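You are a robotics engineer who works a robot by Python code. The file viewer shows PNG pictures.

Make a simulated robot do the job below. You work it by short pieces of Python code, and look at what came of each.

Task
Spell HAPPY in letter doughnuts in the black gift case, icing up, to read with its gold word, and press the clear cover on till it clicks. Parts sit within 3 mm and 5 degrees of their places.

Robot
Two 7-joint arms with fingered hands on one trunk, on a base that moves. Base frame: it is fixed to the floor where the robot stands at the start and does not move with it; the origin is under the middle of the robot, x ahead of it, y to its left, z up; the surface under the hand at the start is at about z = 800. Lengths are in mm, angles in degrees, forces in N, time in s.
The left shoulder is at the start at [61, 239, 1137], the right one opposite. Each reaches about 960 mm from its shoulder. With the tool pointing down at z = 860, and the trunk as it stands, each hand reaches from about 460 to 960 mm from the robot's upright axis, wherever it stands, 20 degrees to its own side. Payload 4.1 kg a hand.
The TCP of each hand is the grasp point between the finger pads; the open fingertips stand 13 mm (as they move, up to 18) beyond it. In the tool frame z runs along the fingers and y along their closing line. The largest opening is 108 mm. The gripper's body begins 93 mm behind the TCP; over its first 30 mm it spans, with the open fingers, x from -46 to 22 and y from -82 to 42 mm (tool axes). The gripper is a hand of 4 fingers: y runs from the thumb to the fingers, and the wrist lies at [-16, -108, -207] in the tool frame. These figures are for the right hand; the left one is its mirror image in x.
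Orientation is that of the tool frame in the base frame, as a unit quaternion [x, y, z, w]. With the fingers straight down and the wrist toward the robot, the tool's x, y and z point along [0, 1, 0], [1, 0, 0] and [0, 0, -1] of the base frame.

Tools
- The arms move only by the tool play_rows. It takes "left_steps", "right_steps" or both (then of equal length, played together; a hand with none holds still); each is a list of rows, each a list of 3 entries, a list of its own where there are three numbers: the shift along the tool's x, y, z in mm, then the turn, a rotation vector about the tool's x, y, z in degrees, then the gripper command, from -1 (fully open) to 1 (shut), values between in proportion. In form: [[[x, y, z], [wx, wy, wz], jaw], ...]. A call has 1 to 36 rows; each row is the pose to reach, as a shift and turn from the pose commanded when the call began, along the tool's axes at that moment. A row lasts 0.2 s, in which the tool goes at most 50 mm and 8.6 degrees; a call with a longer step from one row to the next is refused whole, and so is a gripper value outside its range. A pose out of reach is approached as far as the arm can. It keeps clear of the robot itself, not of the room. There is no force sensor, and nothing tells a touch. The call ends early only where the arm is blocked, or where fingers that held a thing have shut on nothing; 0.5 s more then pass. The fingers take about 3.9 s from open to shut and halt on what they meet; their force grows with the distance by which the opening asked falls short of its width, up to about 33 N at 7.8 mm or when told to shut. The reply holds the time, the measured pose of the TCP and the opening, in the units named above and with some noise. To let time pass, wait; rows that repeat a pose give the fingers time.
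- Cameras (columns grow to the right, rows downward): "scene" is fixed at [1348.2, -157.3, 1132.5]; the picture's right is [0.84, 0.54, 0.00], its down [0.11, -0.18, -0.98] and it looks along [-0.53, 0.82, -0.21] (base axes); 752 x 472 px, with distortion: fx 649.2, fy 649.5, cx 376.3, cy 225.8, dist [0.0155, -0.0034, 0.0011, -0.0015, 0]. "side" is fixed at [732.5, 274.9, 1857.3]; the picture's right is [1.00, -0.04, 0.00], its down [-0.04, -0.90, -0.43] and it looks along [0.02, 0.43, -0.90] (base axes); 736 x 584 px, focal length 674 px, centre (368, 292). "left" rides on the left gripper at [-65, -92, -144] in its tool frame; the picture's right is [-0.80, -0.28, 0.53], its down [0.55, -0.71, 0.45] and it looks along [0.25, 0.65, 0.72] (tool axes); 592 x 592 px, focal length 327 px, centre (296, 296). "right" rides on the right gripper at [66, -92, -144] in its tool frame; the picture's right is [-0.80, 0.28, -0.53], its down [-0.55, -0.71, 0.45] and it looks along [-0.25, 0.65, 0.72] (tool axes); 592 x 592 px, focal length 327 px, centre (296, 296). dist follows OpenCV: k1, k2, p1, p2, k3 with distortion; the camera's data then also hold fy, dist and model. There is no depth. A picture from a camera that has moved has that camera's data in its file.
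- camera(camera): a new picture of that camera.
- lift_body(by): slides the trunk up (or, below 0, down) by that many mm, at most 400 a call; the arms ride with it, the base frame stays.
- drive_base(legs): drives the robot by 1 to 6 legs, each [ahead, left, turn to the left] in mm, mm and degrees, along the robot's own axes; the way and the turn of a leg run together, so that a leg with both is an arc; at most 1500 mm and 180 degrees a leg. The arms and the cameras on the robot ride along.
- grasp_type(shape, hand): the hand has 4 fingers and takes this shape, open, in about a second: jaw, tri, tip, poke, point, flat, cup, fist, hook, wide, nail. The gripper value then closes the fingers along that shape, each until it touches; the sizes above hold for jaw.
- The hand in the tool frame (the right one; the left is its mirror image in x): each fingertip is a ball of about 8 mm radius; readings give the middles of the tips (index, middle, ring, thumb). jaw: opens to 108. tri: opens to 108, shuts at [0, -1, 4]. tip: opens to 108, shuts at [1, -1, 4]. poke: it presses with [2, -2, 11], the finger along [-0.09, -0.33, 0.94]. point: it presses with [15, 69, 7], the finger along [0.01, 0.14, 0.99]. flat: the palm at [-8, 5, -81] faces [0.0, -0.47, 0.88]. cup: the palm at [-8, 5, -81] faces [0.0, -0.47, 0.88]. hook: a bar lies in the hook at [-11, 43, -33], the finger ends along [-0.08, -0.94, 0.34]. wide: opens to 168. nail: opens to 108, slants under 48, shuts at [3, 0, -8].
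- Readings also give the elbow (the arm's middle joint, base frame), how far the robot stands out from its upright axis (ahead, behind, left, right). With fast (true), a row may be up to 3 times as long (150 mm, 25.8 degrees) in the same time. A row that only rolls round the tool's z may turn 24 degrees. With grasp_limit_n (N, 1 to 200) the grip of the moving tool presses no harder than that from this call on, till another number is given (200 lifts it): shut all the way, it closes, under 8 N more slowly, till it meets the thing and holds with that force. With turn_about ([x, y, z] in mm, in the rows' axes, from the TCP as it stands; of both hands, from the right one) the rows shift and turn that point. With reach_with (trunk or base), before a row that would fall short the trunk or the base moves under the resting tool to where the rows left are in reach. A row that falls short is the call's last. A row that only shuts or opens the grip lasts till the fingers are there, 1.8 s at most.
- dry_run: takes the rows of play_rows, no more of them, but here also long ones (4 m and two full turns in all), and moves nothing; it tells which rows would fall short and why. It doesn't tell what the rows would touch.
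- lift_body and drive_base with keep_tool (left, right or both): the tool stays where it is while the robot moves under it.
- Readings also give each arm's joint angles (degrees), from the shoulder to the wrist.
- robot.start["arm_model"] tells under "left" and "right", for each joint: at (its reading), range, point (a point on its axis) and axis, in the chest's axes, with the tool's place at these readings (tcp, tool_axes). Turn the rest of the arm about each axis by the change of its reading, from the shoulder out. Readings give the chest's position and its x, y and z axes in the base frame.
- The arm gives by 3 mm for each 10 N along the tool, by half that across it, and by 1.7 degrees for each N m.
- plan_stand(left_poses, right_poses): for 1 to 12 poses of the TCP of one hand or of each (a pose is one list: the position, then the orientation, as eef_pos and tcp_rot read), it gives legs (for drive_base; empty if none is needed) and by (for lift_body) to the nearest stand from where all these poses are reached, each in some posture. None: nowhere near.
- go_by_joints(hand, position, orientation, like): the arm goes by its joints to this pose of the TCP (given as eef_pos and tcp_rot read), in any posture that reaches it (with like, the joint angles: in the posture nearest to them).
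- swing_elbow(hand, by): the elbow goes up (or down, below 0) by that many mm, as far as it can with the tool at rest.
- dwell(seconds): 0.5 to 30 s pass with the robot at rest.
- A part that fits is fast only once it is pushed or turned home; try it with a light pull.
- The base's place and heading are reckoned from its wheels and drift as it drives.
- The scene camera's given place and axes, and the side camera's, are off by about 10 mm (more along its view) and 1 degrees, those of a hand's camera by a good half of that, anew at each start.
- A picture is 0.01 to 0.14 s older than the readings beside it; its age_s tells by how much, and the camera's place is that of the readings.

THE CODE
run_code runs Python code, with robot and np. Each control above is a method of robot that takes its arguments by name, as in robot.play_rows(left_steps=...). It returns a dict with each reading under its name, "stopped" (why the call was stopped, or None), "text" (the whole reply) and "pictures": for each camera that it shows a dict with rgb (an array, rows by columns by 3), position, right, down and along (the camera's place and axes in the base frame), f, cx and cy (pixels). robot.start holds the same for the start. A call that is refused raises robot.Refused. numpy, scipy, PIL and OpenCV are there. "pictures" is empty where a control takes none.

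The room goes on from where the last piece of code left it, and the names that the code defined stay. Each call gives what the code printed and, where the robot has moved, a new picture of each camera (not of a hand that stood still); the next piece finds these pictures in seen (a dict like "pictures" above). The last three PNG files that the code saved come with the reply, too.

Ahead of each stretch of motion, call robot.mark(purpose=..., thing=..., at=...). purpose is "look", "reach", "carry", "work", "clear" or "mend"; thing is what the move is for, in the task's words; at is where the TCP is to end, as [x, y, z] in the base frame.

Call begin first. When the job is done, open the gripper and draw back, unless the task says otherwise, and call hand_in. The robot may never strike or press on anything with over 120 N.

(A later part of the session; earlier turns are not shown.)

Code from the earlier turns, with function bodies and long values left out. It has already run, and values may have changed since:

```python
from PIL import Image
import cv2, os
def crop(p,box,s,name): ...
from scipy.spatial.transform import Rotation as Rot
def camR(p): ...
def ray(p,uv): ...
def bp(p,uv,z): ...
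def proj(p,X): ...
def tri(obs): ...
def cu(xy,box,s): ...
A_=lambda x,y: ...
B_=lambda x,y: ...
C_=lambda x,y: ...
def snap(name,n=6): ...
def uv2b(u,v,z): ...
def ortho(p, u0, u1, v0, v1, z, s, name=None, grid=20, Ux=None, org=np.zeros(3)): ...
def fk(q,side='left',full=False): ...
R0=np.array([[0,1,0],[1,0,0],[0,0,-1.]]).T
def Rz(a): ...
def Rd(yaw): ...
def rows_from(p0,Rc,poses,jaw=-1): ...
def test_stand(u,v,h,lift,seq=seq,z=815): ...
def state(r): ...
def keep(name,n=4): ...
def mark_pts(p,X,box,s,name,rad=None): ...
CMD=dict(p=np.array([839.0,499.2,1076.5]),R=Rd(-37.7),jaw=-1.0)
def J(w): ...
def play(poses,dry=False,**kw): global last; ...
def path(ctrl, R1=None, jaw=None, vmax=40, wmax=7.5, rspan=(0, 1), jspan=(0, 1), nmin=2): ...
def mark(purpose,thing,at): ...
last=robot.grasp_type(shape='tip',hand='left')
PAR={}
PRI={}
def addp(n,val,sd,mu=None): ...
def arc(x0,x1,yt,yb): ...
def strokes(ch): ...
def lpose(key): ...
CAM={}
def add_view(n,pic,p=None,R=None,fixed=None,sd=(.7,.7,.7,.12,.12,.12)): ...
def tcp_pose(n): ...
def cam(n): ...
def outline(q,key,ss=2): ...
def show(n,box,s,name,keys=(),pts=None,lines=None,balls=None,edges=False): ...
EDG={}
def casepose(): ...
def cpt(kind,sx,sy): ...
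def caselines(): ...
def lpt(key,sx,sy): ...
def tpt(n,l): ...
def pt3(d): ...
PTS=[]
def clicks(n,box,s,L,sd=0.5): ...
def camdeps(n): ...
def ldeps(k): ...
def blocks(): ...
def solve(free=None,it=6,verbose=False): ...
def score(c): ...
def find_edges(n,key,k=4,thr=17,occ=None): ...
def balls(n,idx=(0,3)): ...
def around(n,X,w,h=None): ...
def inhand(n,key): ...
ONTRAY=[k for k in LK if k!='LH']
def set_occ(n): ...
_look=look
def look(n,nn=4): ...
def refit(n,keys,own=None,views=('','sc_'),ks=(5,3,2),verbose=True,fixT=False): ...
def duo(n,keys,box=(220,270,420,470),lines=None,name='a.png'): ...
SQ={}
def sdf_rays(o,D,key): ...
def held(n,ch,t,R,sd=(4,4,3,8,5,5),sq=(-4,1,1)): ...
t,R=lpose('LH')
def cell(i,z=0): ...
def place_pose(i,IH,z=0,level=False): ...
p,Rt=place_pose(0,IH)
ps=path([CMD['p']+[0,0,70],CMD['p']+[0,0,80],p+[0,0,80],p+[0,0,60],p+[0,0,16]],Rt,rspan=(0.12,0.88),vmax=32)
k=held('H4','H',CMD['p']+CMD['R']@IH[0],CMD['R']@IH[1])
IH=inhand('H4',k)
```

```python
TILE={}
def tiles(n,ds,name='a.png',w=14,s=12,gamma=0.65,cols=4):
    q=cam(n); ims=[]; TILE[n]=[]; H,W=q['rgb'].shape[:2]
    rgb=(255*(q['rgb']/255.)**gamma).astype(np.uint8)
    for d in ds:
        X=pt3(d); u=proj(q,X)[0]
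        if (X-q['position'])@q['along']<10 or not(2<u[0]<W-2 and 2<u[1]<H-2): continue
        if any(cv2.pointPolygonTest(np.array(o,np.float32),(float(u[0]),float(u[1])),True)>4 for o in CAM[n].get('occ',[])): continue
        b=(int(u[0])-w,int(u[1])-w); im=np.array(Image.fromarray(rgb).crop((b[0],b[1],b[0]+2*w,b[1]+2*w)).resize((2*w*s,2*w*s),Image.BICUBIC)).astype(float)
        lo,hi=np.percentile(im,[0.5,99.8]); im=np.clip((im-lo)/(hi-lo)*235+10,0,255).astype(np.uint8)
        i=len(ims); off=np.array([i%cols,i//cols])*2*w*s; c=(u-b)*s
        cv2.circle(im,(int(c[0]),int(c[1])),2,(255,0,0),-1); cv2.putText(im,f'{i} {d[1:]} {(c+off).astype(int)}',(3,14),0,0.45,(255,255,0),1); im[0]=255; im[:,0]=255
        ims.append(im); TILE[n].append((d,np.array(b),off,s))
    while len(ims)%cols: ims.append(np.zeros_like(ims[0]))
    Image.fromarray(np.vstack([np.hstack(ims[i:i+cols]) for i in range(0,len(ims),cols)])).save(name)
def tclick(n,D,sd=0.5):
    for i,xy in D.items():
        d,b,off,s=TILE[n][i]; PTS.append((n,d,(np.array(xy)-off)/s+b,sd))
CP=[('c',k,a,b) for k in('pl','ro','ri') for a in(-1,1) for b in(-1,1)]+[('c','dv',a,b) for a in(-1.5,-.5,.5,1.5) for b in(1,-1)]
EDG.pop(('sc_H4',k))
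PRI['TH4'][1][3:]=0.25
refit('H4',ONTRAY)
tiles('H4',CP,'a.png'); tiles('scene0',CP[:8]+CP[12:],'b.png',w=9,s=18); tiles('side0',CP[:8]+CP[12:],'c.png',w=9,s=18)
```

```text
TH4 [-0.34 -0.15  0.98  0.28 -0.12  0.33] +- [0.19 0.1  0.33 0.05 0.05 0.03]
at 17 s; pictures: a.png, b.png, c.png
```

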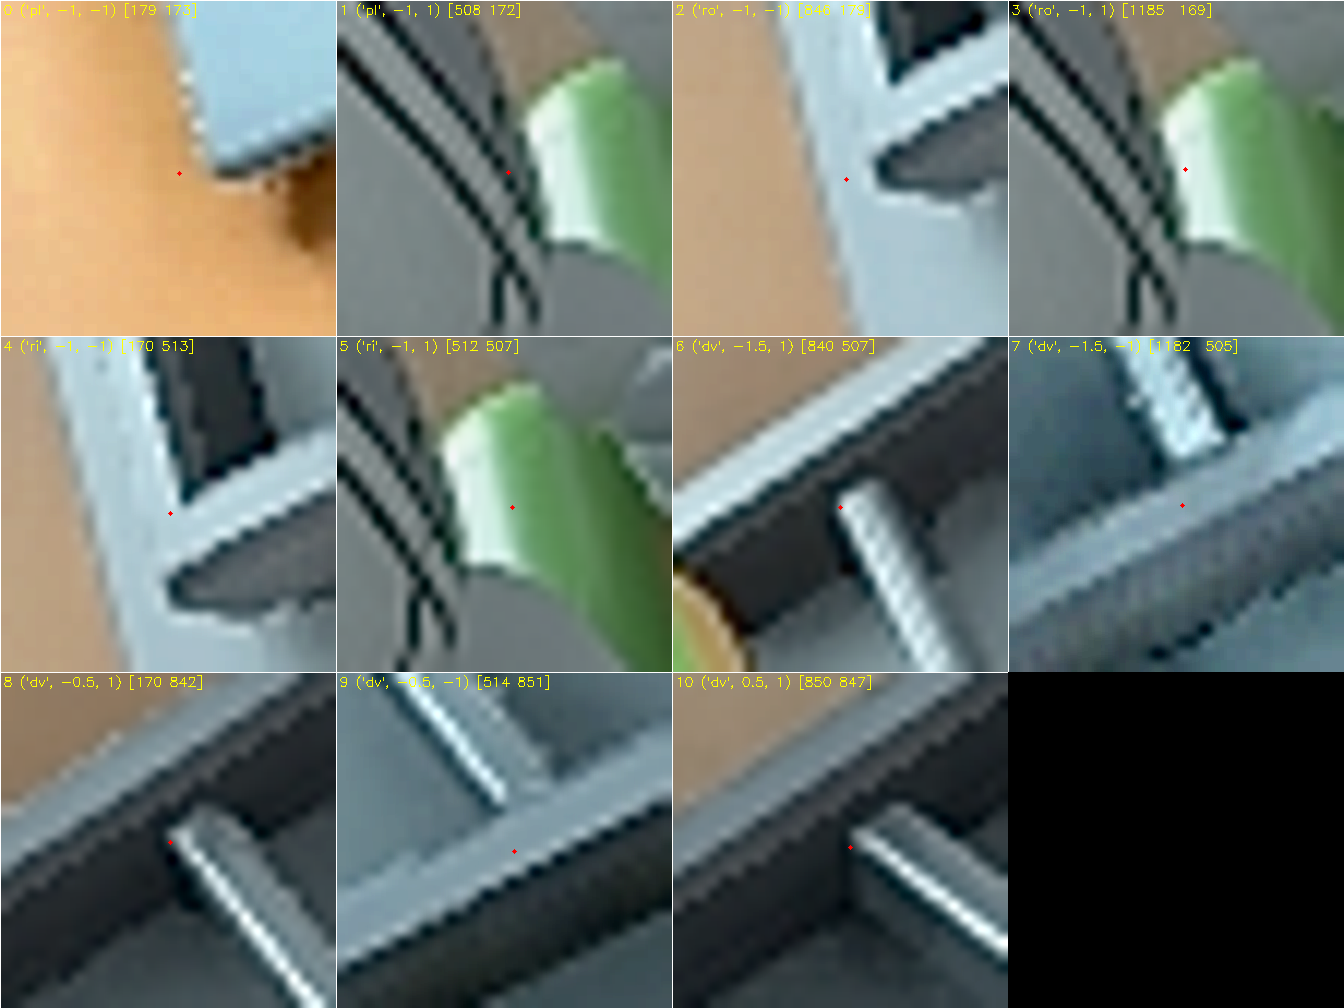

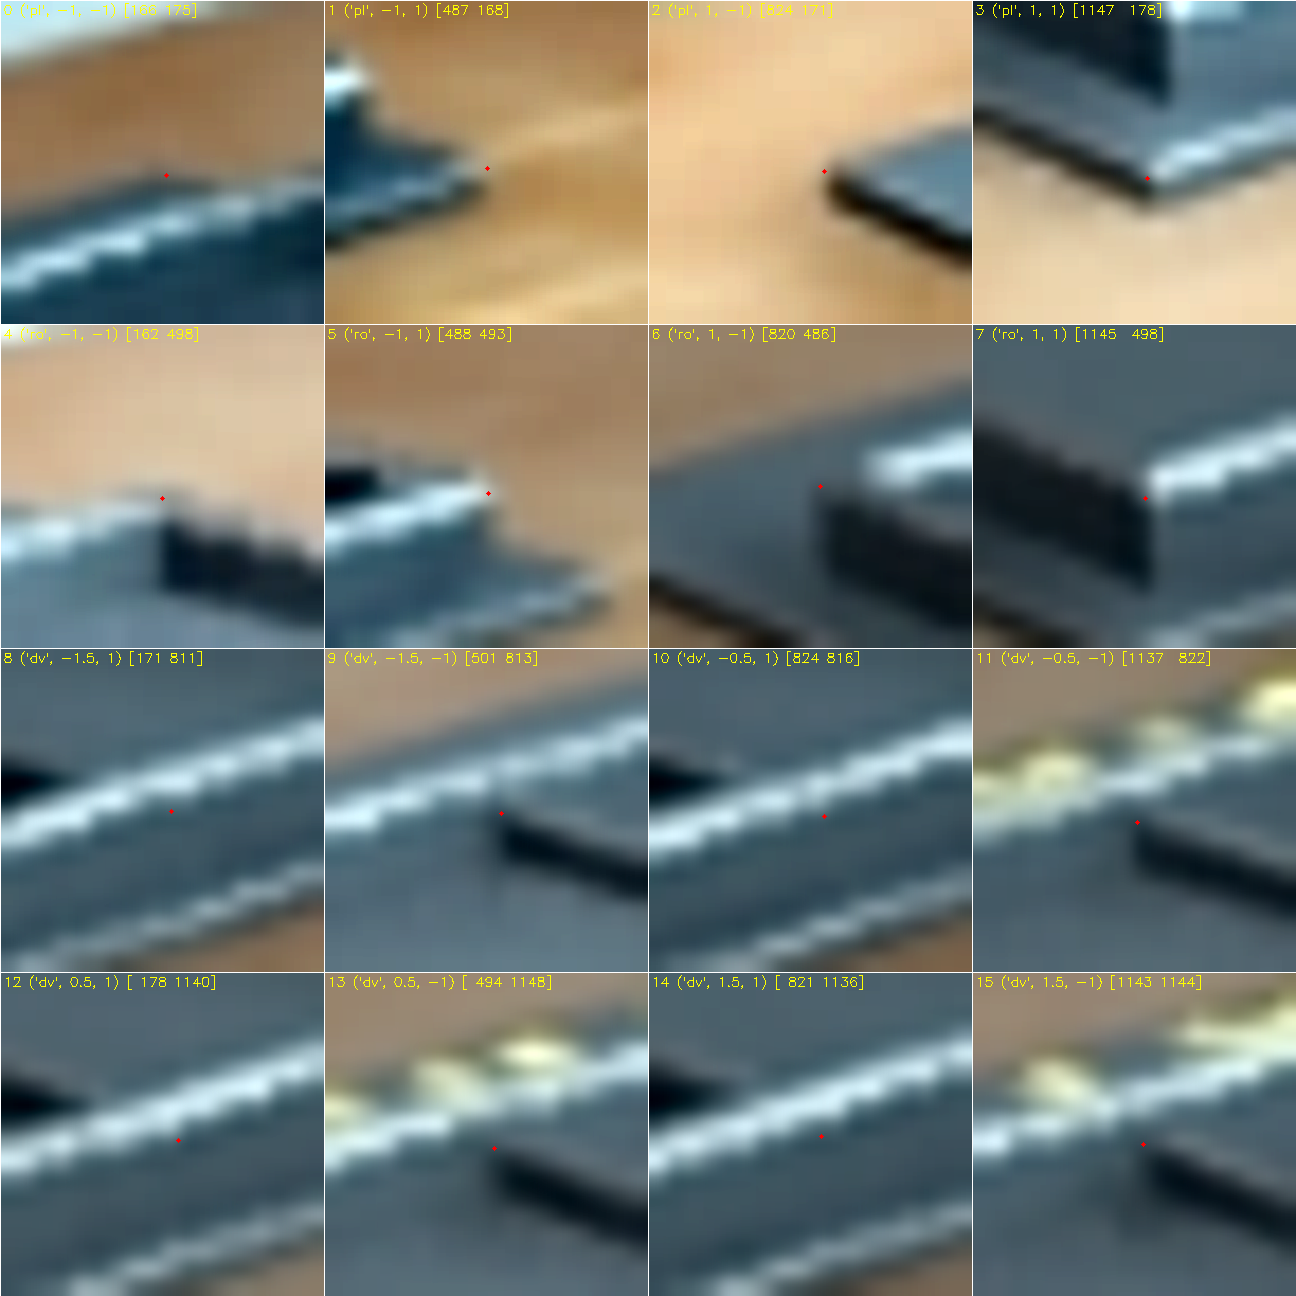

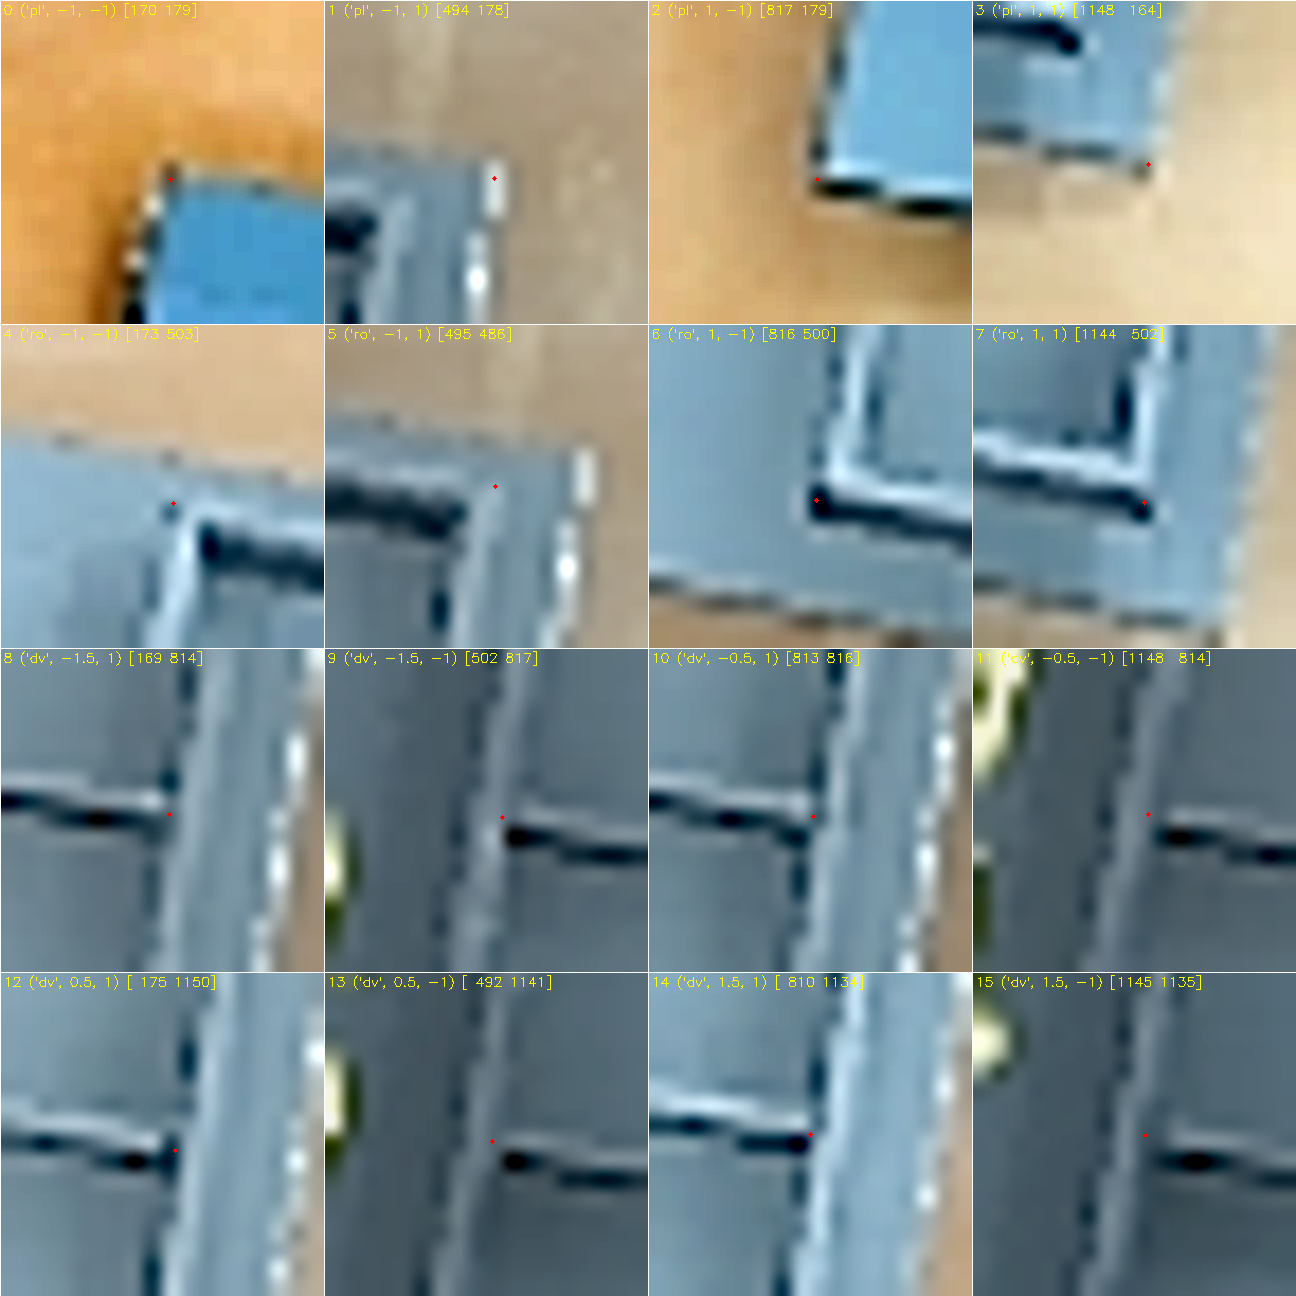

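```python
tclick('H4',{0:(210,172),2:(869,165),4:(186,506),6:(857,486),8:(190,815),10:(876,818)},0.4)
tclick('scene0',{9:(508,808),11:(1145,816),13:(505,1143),15:(1155,1139)},0.5)
tclick('side0',{8:(168,805),9:(502,813),10:(812,807),11:(1150,812),12:(174,1148),13:(499,1139),14:(812,1128),15:(1152,1138)},0.5)
for kk in ONTRAY: find_edges('H4',kk,2)
solve(verbose=['he','scene','side','ztray','case','cd','ab','lay','THh','TH2','TH3','TH4','Tstand'])
PAR[k][:3]=tpt('H4',[-0.62,1.2,15.2]); PRI[k][0][:3]=PAR[k][:3]; PRI[k][1][:]=[1.5,1.5,1,5,2,2,5,1,1]; PAR[k][6:]=[-7,1,1]
refit('H4',ONTRAY,k,views=('','sd_'),ks=(3,2,2)); IH=inhand('H4',k)
def in_cell(key,i):
    t,R=lpose(key); c,Rc=cell(i); print(key,'vs cell',Rc.T@(t-c),Rot.from_matrix(Rc.T@R).as_rotvec(degrees=True))
in_cell(k,0)
duo('H4',[k],lines=caselines()); show('sd_H4',around('sd_H4',cell(0)[0],40),10,'b.png',[k],lines=caselines(),edges=True);
```

```text
he [ 0.06 -4.21 -3.27  0.2  -0.01  0.08] +- [0.81 0.57 0.64 0.08 0.09 0.18]
scene [ 0.03  1.69 -6.24  0.68  0.81 -0.69] +- [2.71 2.42 1.3  0.05 0.06 0.18]
side [-0.7  -2.58  8.81  0.64 -0.22 -0.03] +- [3.93 4.33 3.27 0.23 0.19 0.17]
ztray [803.26] +- [0.53]
case [799.03 622.46 802.19 -13.67] +- [0.52 0.77 0.6  0.17]
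cd [ 56.55 145.22  40.06   2.75   8.45   5.84 153.02  48.54  72.19] +- [0.18 0.38 0.18 0.16 0.38 0.4  0.41 0.32 0.25]
ab [16.87 24.88] +- [0.05 0.07]
lay [ 6.63  9.45  4.99 12.33] +- [0.04 0.17 0.29 0.37]
THh [ 0.39 -0.43 -0.35 -0.04 -0.13  0.12] +- [0.4  0.38 0.37 0.11 0.1  0.08]
TH2 [-0.25 -0.04 -0.31 -0.17  0.09 -0.09] +- [0.39 0.38 0.38 0.12 0.12 0.08]
TH3 [-0.57  0.3   0.54 -0.07  0.02 -0.07] +- [0.39 0.38 0.39 0.09 0.09 0.08]
TH4 [ 0.    0.33  0.34  0.23 -0.12  0.13] +- [0.57 0.56 0.42 0.11 0.09 0.09]
Tstand [ 0.38 -0.22 -0.62  0.08 -0.05  0.07] +- [0.59 0.57 0.56 0.12 0.12 0.09]
TH4 [ 0.01  0.36  0.34  0.23 -0.12  0.13] +- [0.11 0.12 0.2  0.04 0.04 0.03]
FHH4 [826.03 733.71 819.03 -15.11   0.86  -0.91 -10.21   1.17   1.07] +- [0.37 0.25 0.56 0.37 1.05 0.87 0.81 0.65 0.99]
TH4 [ 0.01  0.36  0.35  0.23 -0.12  0.13] +- [0.11 0.12 0.2  0.04 0.04 0.03]
FHH4 [825.99 733.78 818.87 -15.05   0.64  -0.89 -10.36   1.18   1.07] +- [0.37 0.25 0.55 0.36 1.03 0.9  0.78 0.65 0.99]
in hand [-0.52  1.47 15.03] rot [ 0.56 -1.15 -2.17] tips in letter [[-0.2, 12.8, 11.0], [1.0, -13.2, 12.1]]
FHH4 vs cell [-1.45 -0.11 16.68] [ 0.63 -0.9  -1.38]
at 17 s; pictures: a.png, b.png
```

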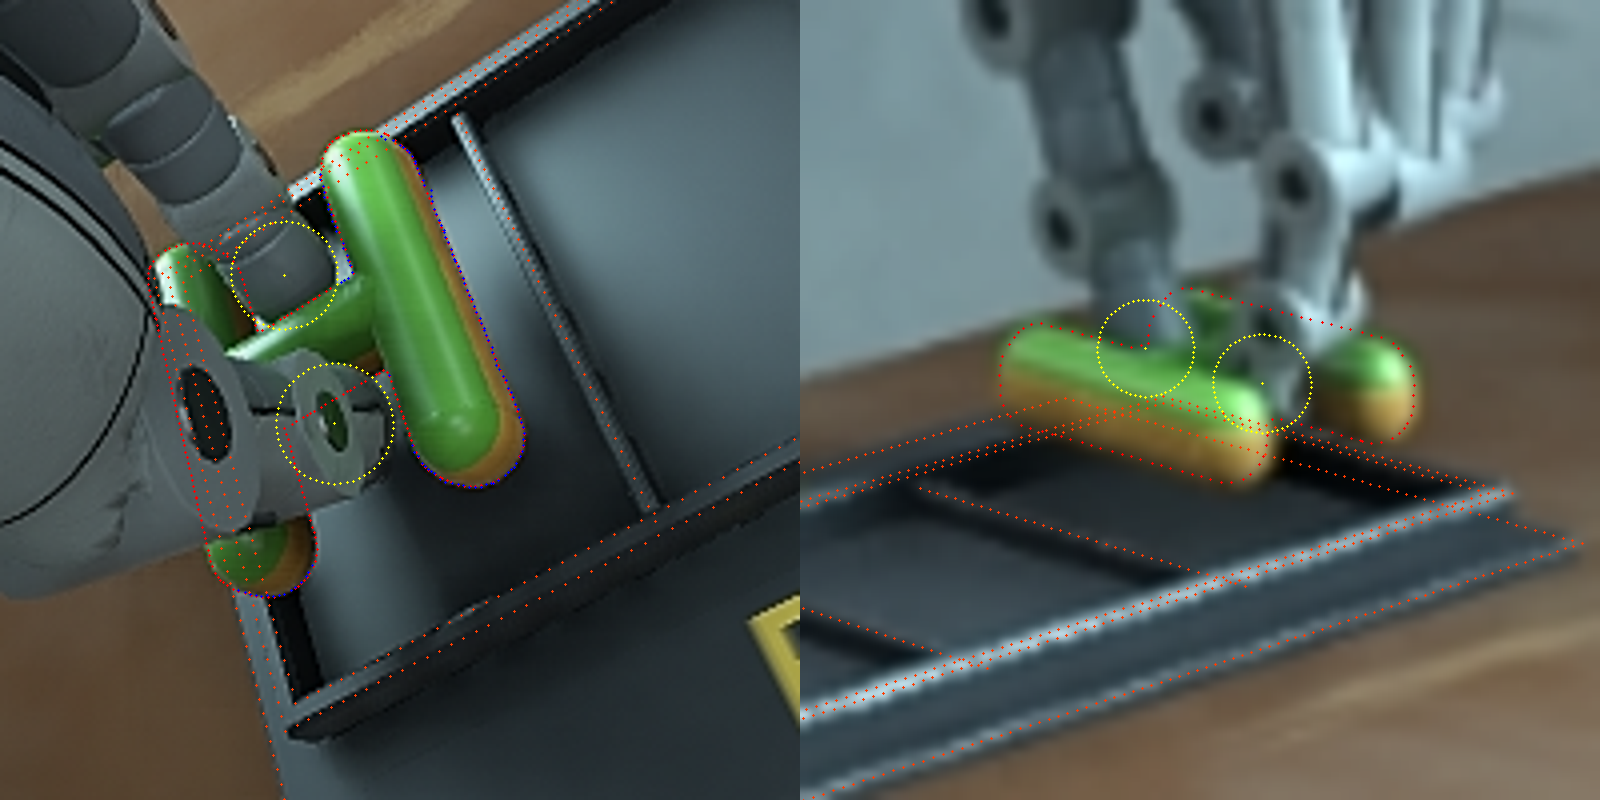

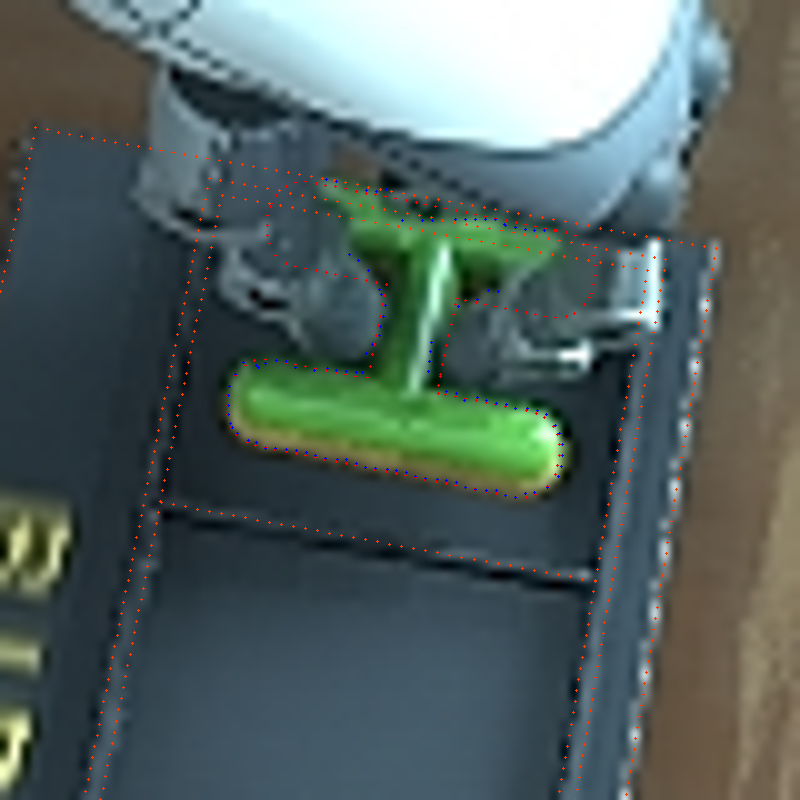

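```python
def correct(key,i,z=0,level=False):
    t,R=lpose(key); c,Rc=cell(i,z); dR=Rc@R.T
    if not level: dR=Rz(np.degrees(np.arctan2(dR[1,0]-dR[0,1],dR[0,0]+dR[1,1])))
    return c+dR@(CMD['p']-t),dR@CMD['R']
p,Rt=correct(k,0,0.1)
mark('carry','letter doughnut H',p)
r=play(path([p+[0,0,10],p],Rt,vmax=8,rspan=(0,.6)))
mark('clear','letter doughnut H',p)
r=play([(p,Rt,J(22))]); v=look('H5')
addp('CH',[0,0,0],[5,5,10]); PRI['TH5'][1][3:]=0.25; PAR['TH5'][:]=PAR['TH4']
refit('H5',ONTRAY,'CH',views=('','sd_')); inhand('H5','CH')
duo('H5',['CH'],lines=caselines()); show('sd_H5',around('sd_H5',cell(0)[0],40),10,'b.png',['CH'],lines=caselines(),edges=True);
```

```text
rows 5 stopped None t 18.8 pos [823.6 732.  819.5] err [-0.79 -0.73  2.53] roterr [ 0.02  0.16 -0.14] w 10.6 
 tips [[-0.6, 14.2, 3.9], [9.0, -3.6, -56.7], [27.8, -7.5, -65.4], [-0.1, -12.3, 3.5]] 
 q [-46.4  47.9  46.7 118.6  60.  -62.8  11.4] elbow [378.3, 804.7, 981.2] chest [197.8, 300.3, 1134.6]
rows 1 stopped None t 20.3 pos [823.6 732.5 819.2] err [-0.79 -0.23  2.23] roterr [ 0.02  0.16 -0.14] w 22.1 
 tips [[-0.7, 19.1, 4.2], [9.1, -4.5, -53.8], [26.6, -8.2, -60.8], [1.3, -19.4, 2.4]] 
 q [-46.4  47.9  46.7 118.5  60.  -62.7  11.3] elbow [378.3, 804.7, 981.2] chest [197.9, 300.4, 1134.6]
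6 H5 cam in tool [ -67.68  -91.22 -144.12] [ -34.41  -48.07 -141.52]
  cam-derived tcp - cmd [-1.18 -1.64  2.01] [0.06 0.21 0.07]
TH5 [-0.47 -0.41  1.28 -0.06 -0.02  0.17] +- [0.28 0.39 0.38 0.06 0.07 0.08]
CH [0. 0. 0.] +- [ 5.  5. 10.]
in hand [-112.6    -2.59   16.17] rot [-0.03  0.05 -2.22] tips in letter [[-112.7, 17.3, 11.9], [-113.2, -21.2, 13.7]]
at 20 s; pictures: scene, left, side, a.png, b.png
```

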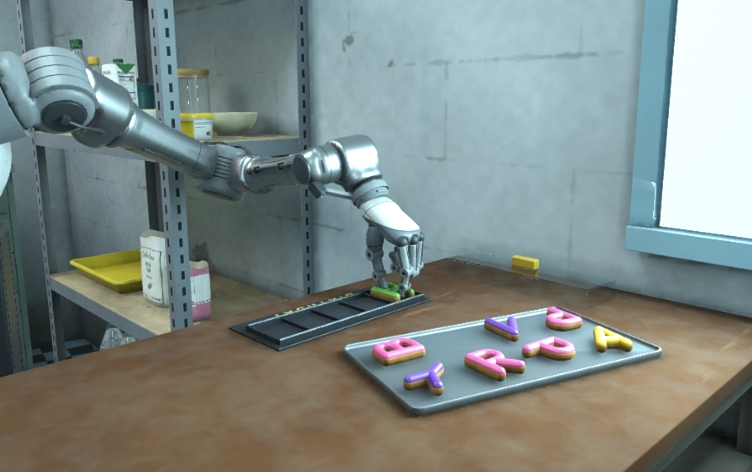

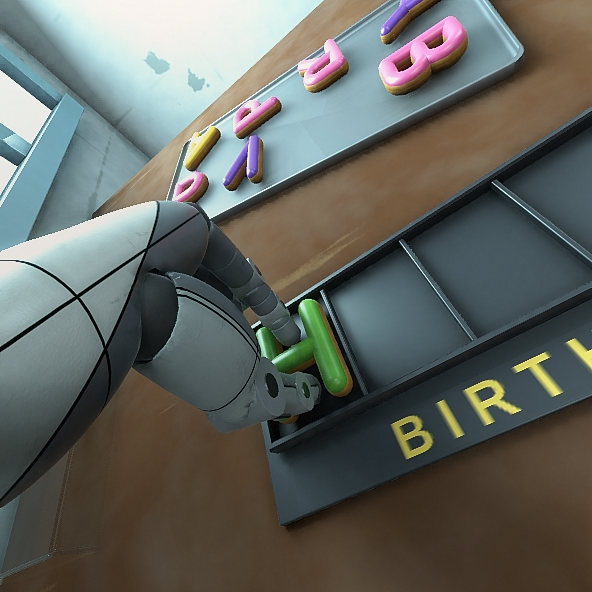

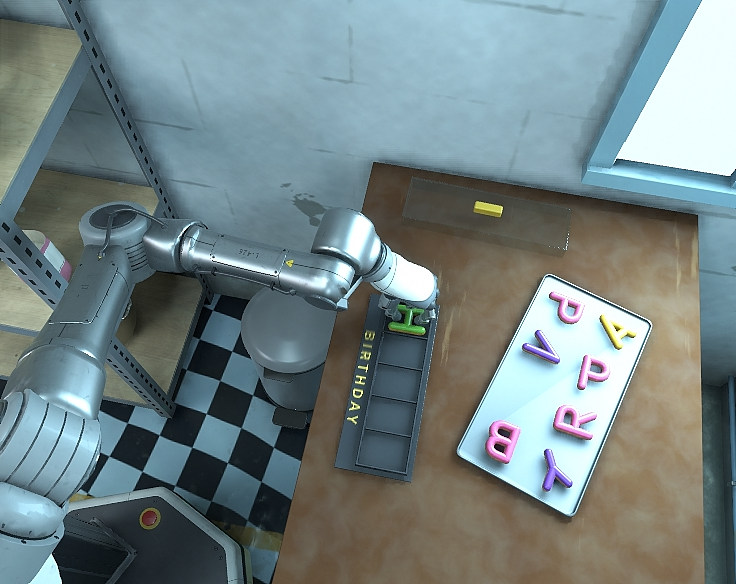

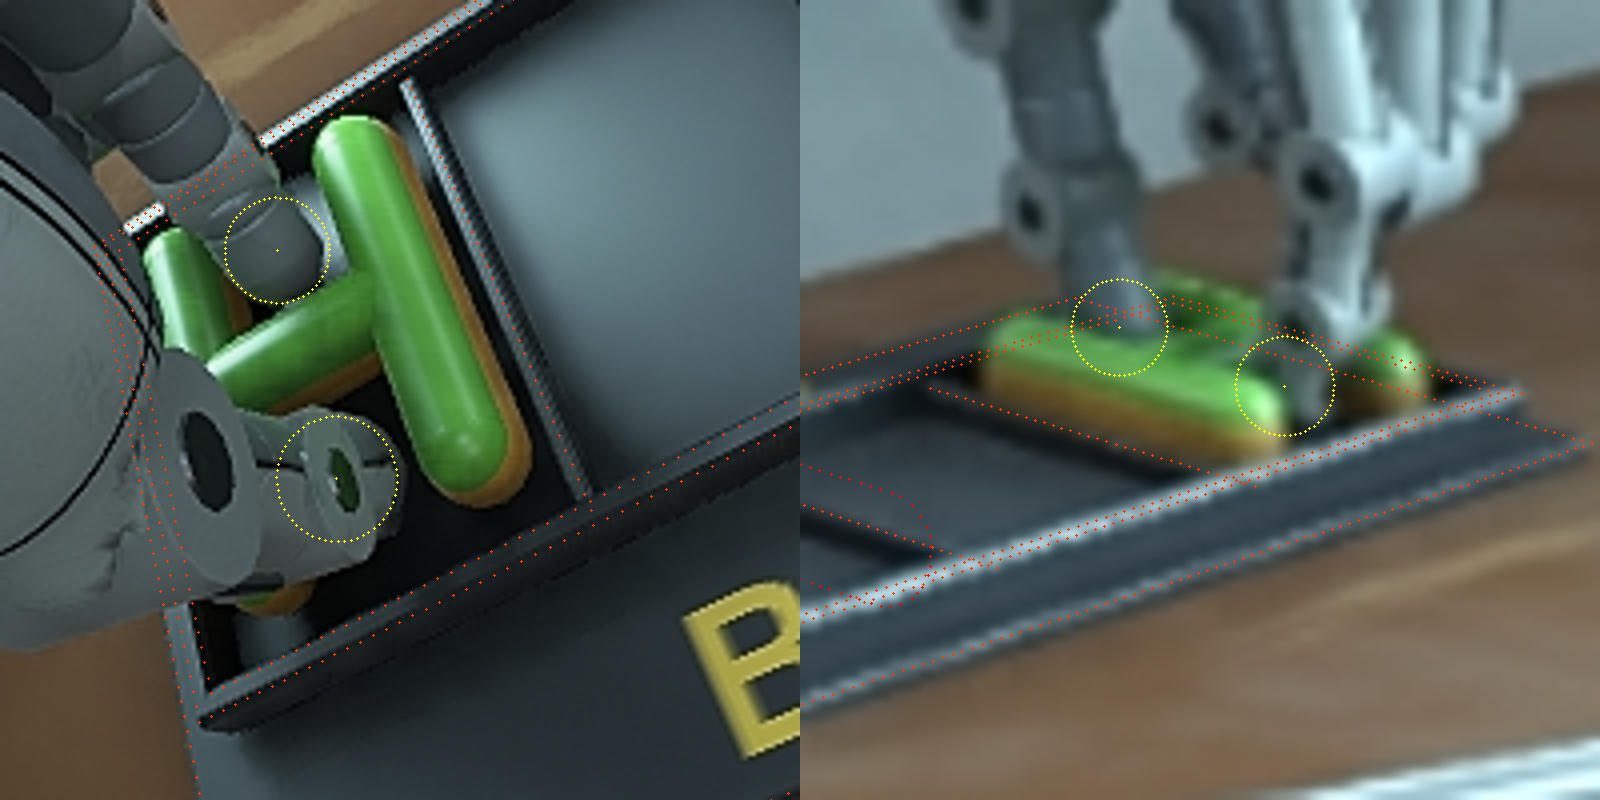

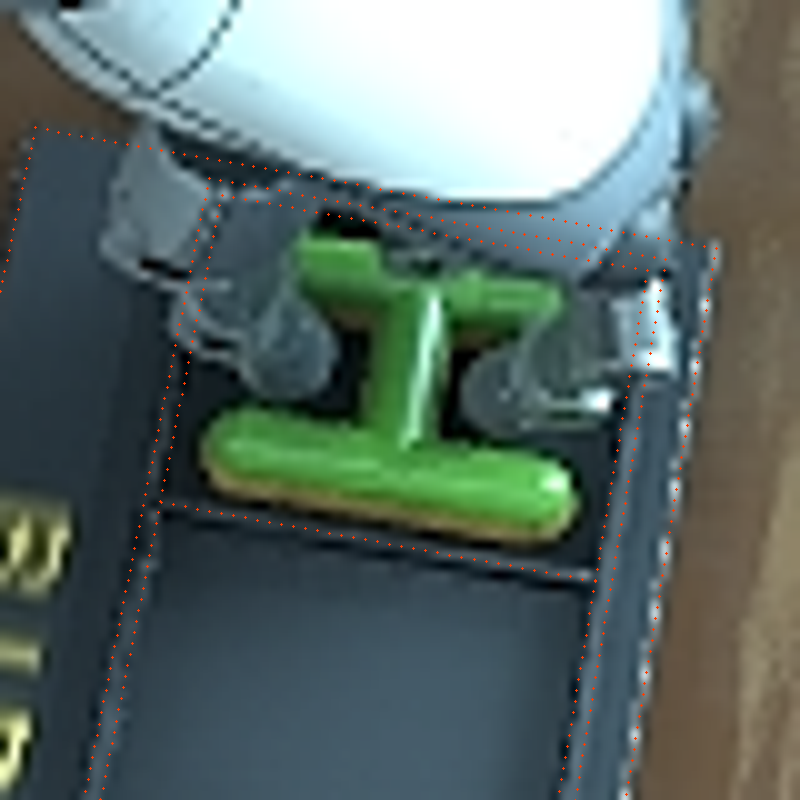

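```python
CI={'CH':0,'CA':1,'CP1':2,'CP2':3,'CY':4}
def lpose(key):
    x=PAR[key]
    if key[0]=='L': return np.array([x[0],x[1],PAR['ztray'][0]]),Rz(x[2]-90)
    if key[0]=='C':
        c,Rc=cell(CI[key]); return c+Rc@np.array([x[0],x[1],0]),Rc@Rz(x[2])
    return x[:3],Rz(x[3]-90)@Rot.from_rotvec([x[4],x[5],0],degrees=True).as_matrix()
def ldeps(k): return {k,'ab','lay'}|({'ztray'} if k[0]=='L' else {'case','cd'} if k[0]=='C' else set())|{'sh'+k[1]}|({'shP'} if k[1]=='R' else set())
refit('H5',ONTRAY,'CH',views=('','sd_')); inhand('H5','CH')
t,R=lpose('LA')
ims=[ortho(cam(n),-45,55,-40,60,8,7,grid=10,Ux=R[:,1],org=t) for n in('side0','H3','stand','scene0')]
Image.fromarray(np.vstack([np.hstack(ims[:2]),np.hstack(ims[2:])])).save('a.png')
```

```text
TH5 [-0.51 -0.03  0.77 -0.16 -0.1   0.11] +- [0.25 0.22 0.33 0.05 0.06 0.05]
CH [0.28 0.08 0.21] +- [0.2  0.25 0.24]
in hand [-0.22  1.94 15.56] rot [-0.13  0.14 -1.94] tips in letter [[-0.1, 17.1, 11.4], [-0.8, -21.4, 13.1]]
at 20 s; pictures: a.png
```

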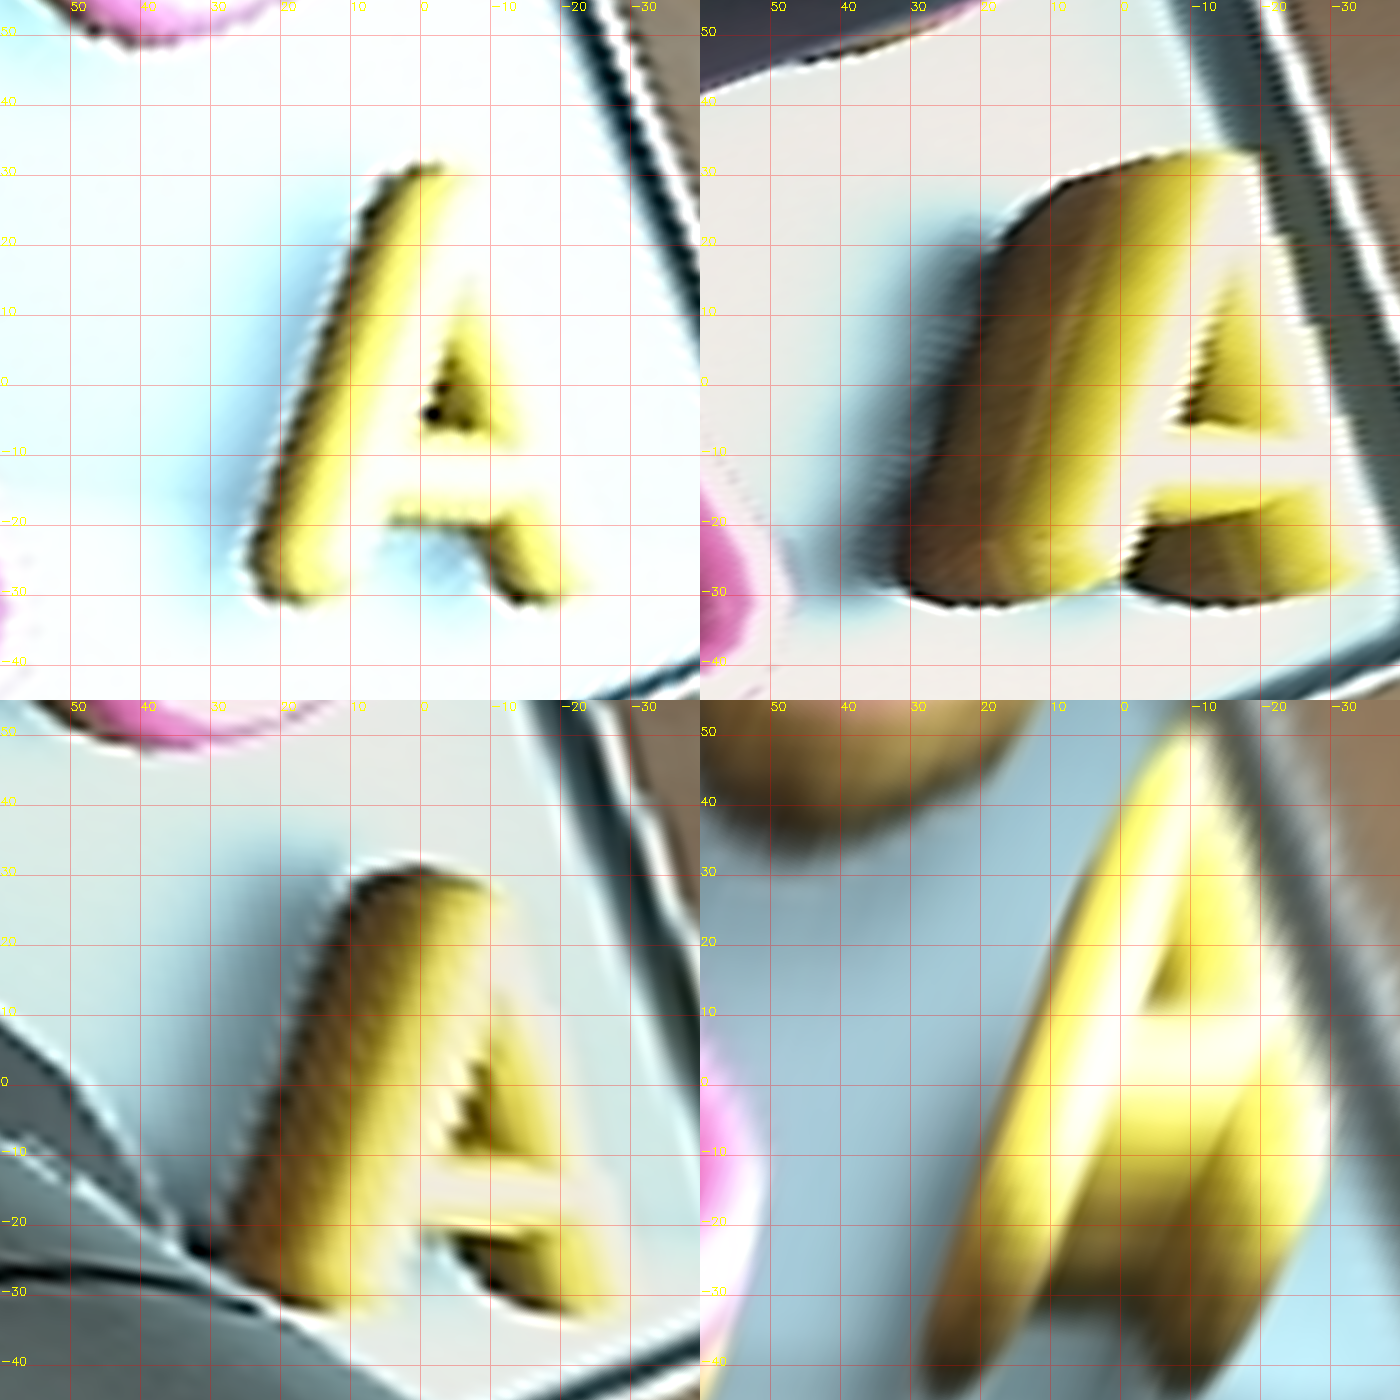

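```python
def grasp_pose(key,xy,dyaw,zb=11.0,mid=(0,0.3,3.6)):
    t,R=lpose(key); Rg=Rd(PAR[key][2]+dyaw); return t+R@np.array([xy[0],xy[1],zb])-Rg@np.array(mid),Rg
def clear_and_reach(g,Rg,w,thing0,thing1,up=24,hover=0,dry=False,top=55):
    p0=CMD['p'].copy(); save=dict(CMD)
    ps1=[(p0+[0,0,z],CMD['R'],CMD['jaw']) for z in (up*.2,up*.55,up)]
    CMD['p']=ps1[-1][0]
    ps2=path([p0+[0,0,top+10],p0+[0,0,top+10],g+[0,0,top+15],g+[0,0,top+10],g+[0,0,21]],Rg,J(w),rspan=(0.05,0.88),jspan=(0.05,0.6),vmax=36)
    if hover<21: ps2+=[(g+[0,0,z],Rg,J(w)) for z in (12,4,hover)]
    CMD.update(save)
    r=play(ps1+ps2,dry=True)
    if dry or 'every row' not in r['text']: return
    mark('clear',thing0,ps1[-1][0]); play(ps1); mark('reach',thing1,g); return play(ps2)
gA,Rg=grasp_pose('LA',(0,10),-90); print(gA)
r=clear_and_reach(gA,Rg,34,'letter doughnut H','letter doughnut A',hover=21)
v=look('A2'); PRI['TA2'][1][:]=[1,1,1,.25,.25,.25]; refit('A2',ONTRAY); inhand('A2','LA'); duo('A2',['LA'])
```

```text
[1167.56  706.82  817.86]
16 rows: every row is in reach
rows 3 stopped None t 21.3 pos [823.6 732.3 842.4] err [-0.79 -0.43  1.43] roterr [ 0.02  0.16 -0.14] w 22.0 
 tips [[-0.7, 19.1, 4.2], [9.2, -4.1, -50.7], [27.5, -8.4, -60.2], [1.3, -19.4, 2.4]] 
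 q [-47.6  49.4  49.6 119.7  62.3 -64.6  12.3] elbow [381.8, 808.1, 992.5] chest [197.8, 300.3, 1134.6]
rows 13 stopped None t 25.0 pos [1167.3  705.   839.1] err [-0.26 -1.82  0.24] roterr [0.1  0.2  0.01] w 33.4 
 tips [[0.7, 25.6, 3.5], [9.4, -3.6, -50.9], [27.5, -8.4, -60.2], [2.2, -25.2, 3.2]] 
 q [ 28.7  67.4  -8.5  45.   35.5 -65.2  50.2] elbow [725.9, 615.6, 1028.6] chest [199.5, 299.7, 1135.2]
7 A2 cam in tool [ -65.1   -92.68 -145.06] [ -34.32  -48.04 -141.47]
  cam-derived tcp - cmd [-2.05 -1.97  0.88] [0.06 0.28 0.15]
TA2 [-0.95 -0.47 -0.9  -0.06 -0.23  0.21] +- [0.11 0.13 0.21 0.17 0.17 0.06]
in hand [-10.07   1.21  34.74] rot [ 0.02  0.26 89.79] tips in letter [[24.3, 11.0, 31.3], [-26.5, 12.3, 31.4]]
at 25 s; pictures: scene, left, side, a.png
```

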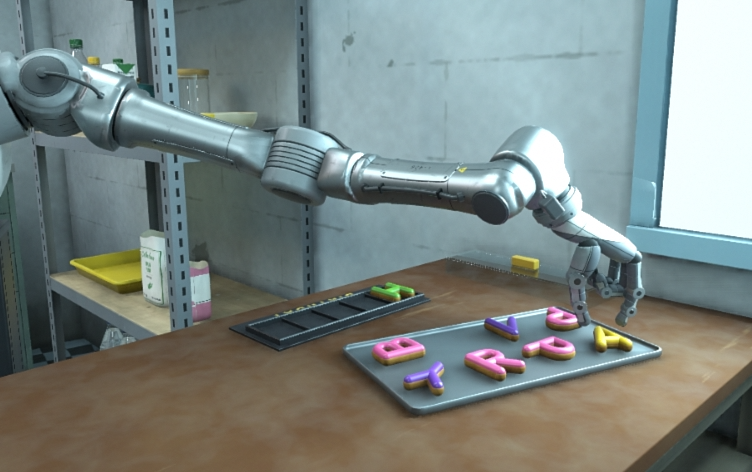

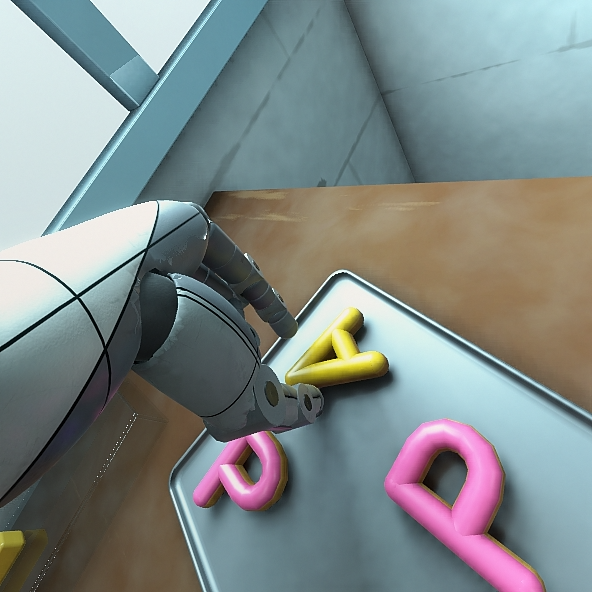

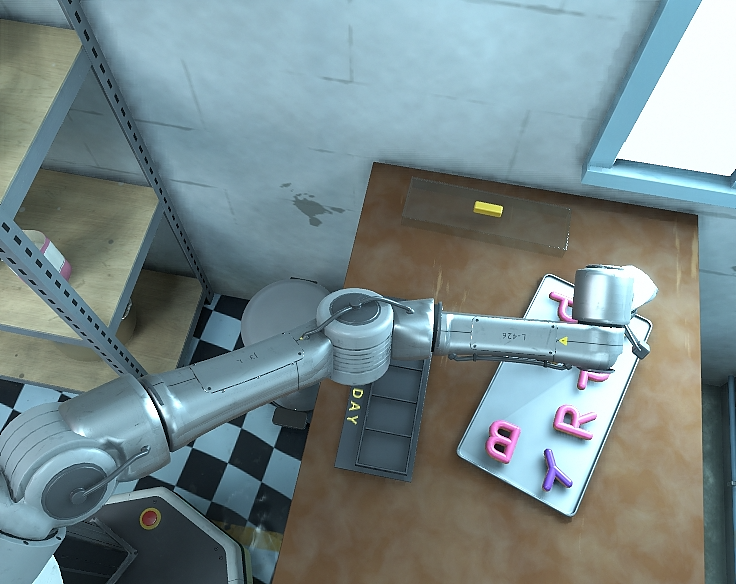

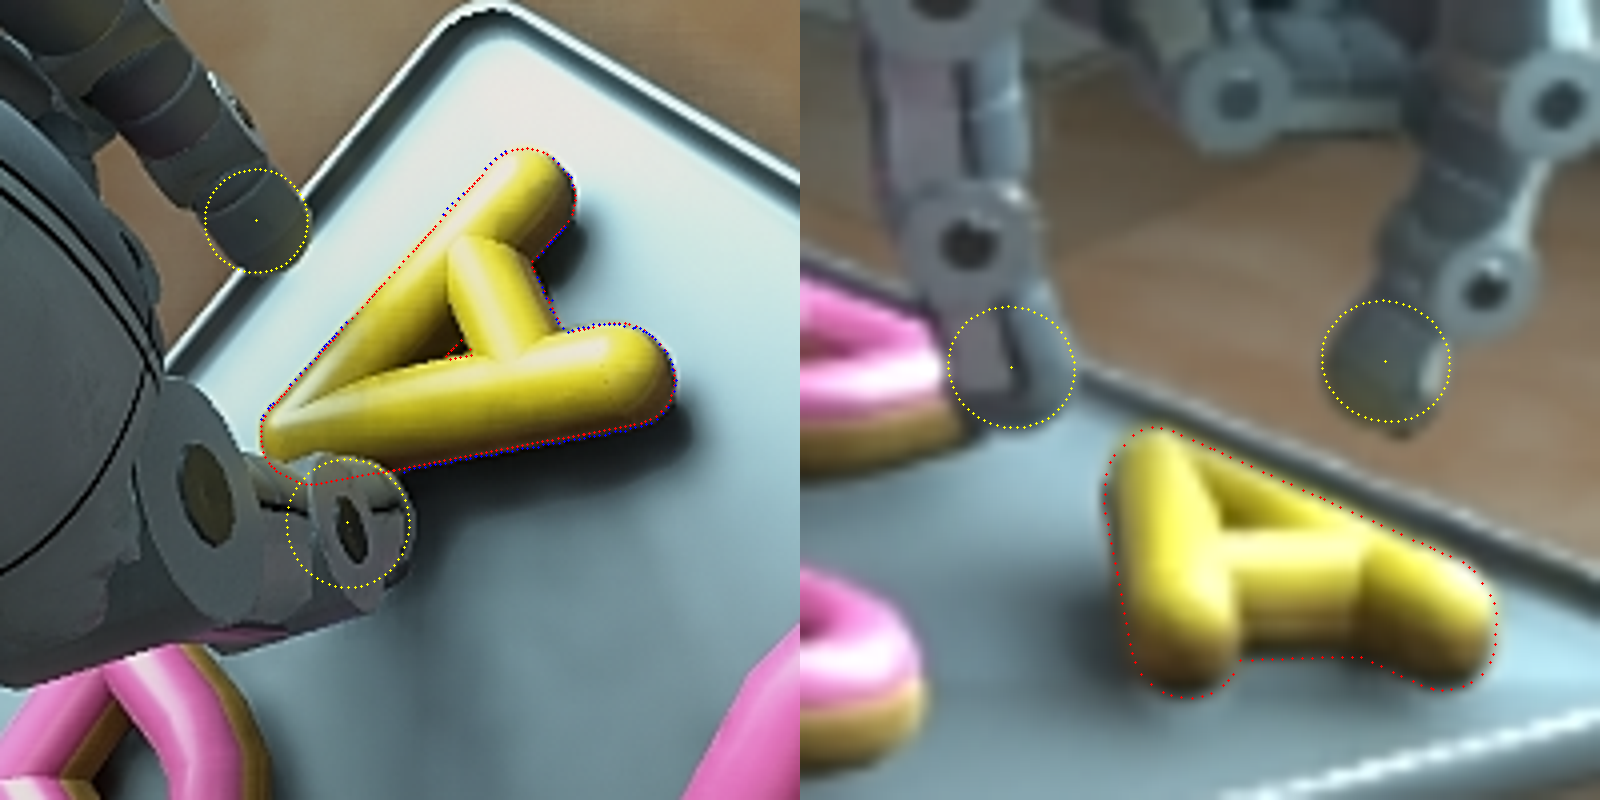

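```python
solve(verbose=['he','ztray','case','ab','lay','LA','LP1','LP2','shA','shP','TA2']); inhand('A2','LA')
gA,Rg=grasp_pose('LA',(0,9.5),-90,zb=11.5,mid=(0.8,0.5,3.5)); gA=gA-PAR['TA2'][:3]
mark('reach','letter doughnut A',gA)
r=play(path([gA+[0,0,12],gA],Rg,vmax=10)+[(gA,Rg,1.0)],grasp_limit_n=3); v=look('A3')
ONTRAY.remove('LA'); PRI['TA3'][1][:]=[1,1,1,.25,.25,.25]
k=held('A3','A',*lpose('LA'),sd=(3,3,1,8,3,3)); refit('A3',ONTRAY,k); IH=inhand('A3',k); duo('A3',[k])
```

```text
he [ 0.01 -4.41 -3.75  0.21 -0.05  0.09] +- [0.67 0.49 0.56 0.07 0.08 0.14]
ztray [803.21] +- [0.47]
case [798.89 622.42 802.64 -13.7 ] +- [0.46 0.62 0.53 0.13]
ab [16.87 24.88] +- [0.05 0.06]
lay [ 6.7   9.26  5.92 11.22] +- [0.04 0.19 0.16 0.22]
LA [1173.85  698.68  125.77] +- [0.6  0.68 0.23]
LP1 [1094.38  739.4   -27.41] +- [0.52 0.59 0.36]
LP2 [1124.2   617.7    67.83] +- [0.54 0.64 0.21]
shA [-12.99] +- [0.26]
shP [ 2.17 -2.47] +- [0.41 0.14]
TA2 [-0.54 -0.52 -1.13  0.09 -0.09  0.2 ] +- [0.53 0.59 0.4  0.18 0.19 0.1 ]
in hand [-10.2    0.94  34.52] rot [-0.12  0.09 89.58] tips in letter [[24.5, 11.1, 31.1], [-26.3, 12.2, 31.3]]
rows 5 stopped None t 27.5 pos [1168.8  706.7  819.3] err [-0.1   0.74 -0.04] roterr [-0.05  0.41 -0.13] w 17.2 
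 tips [[-1.6, 18.7, 5.4], [8.6, -2.3, -55.5], [27.2, -6.9, -63.7], [0.0, -18.1, 3.7]] 
 q [ 29.9  66.   -9.7  41.3  35.4 -62.3  48.9] elbow [731.1, 606.6, 1026.3] chest [199.5, 299.7, 1135.2]
8 A3 cam in tool [ -67.41  -93.42 -144.75] [ -34.33  -48.24 -141.28]
  cam-derived tcp - cmd [-0.6  -1.53  0.57] [ 0.02  0.38 -0.15]
TA3 [ 0.25  0.76 -0.79  0.35 -0.02 -0.12] +- [0.09 0.12 0.26 0.15 0.2  0.06]
FAA3 [1175.04  698.21  803.18  124.81   -0.57    1.08   -3.57   -0.27    2.3 ] +- [0.23 0.43 0.3  0.4  0.77 0.84 0.89 1.48 2.08]
in hand [-10.43  -0.24  15.31] rot [-1.67  0.37 89.15] tips in letter [[18.6, 9.0, 10.5], [-18.3, 10.0, 11.3]]
at 27 s; pictures: scene, left, side, a.png
```

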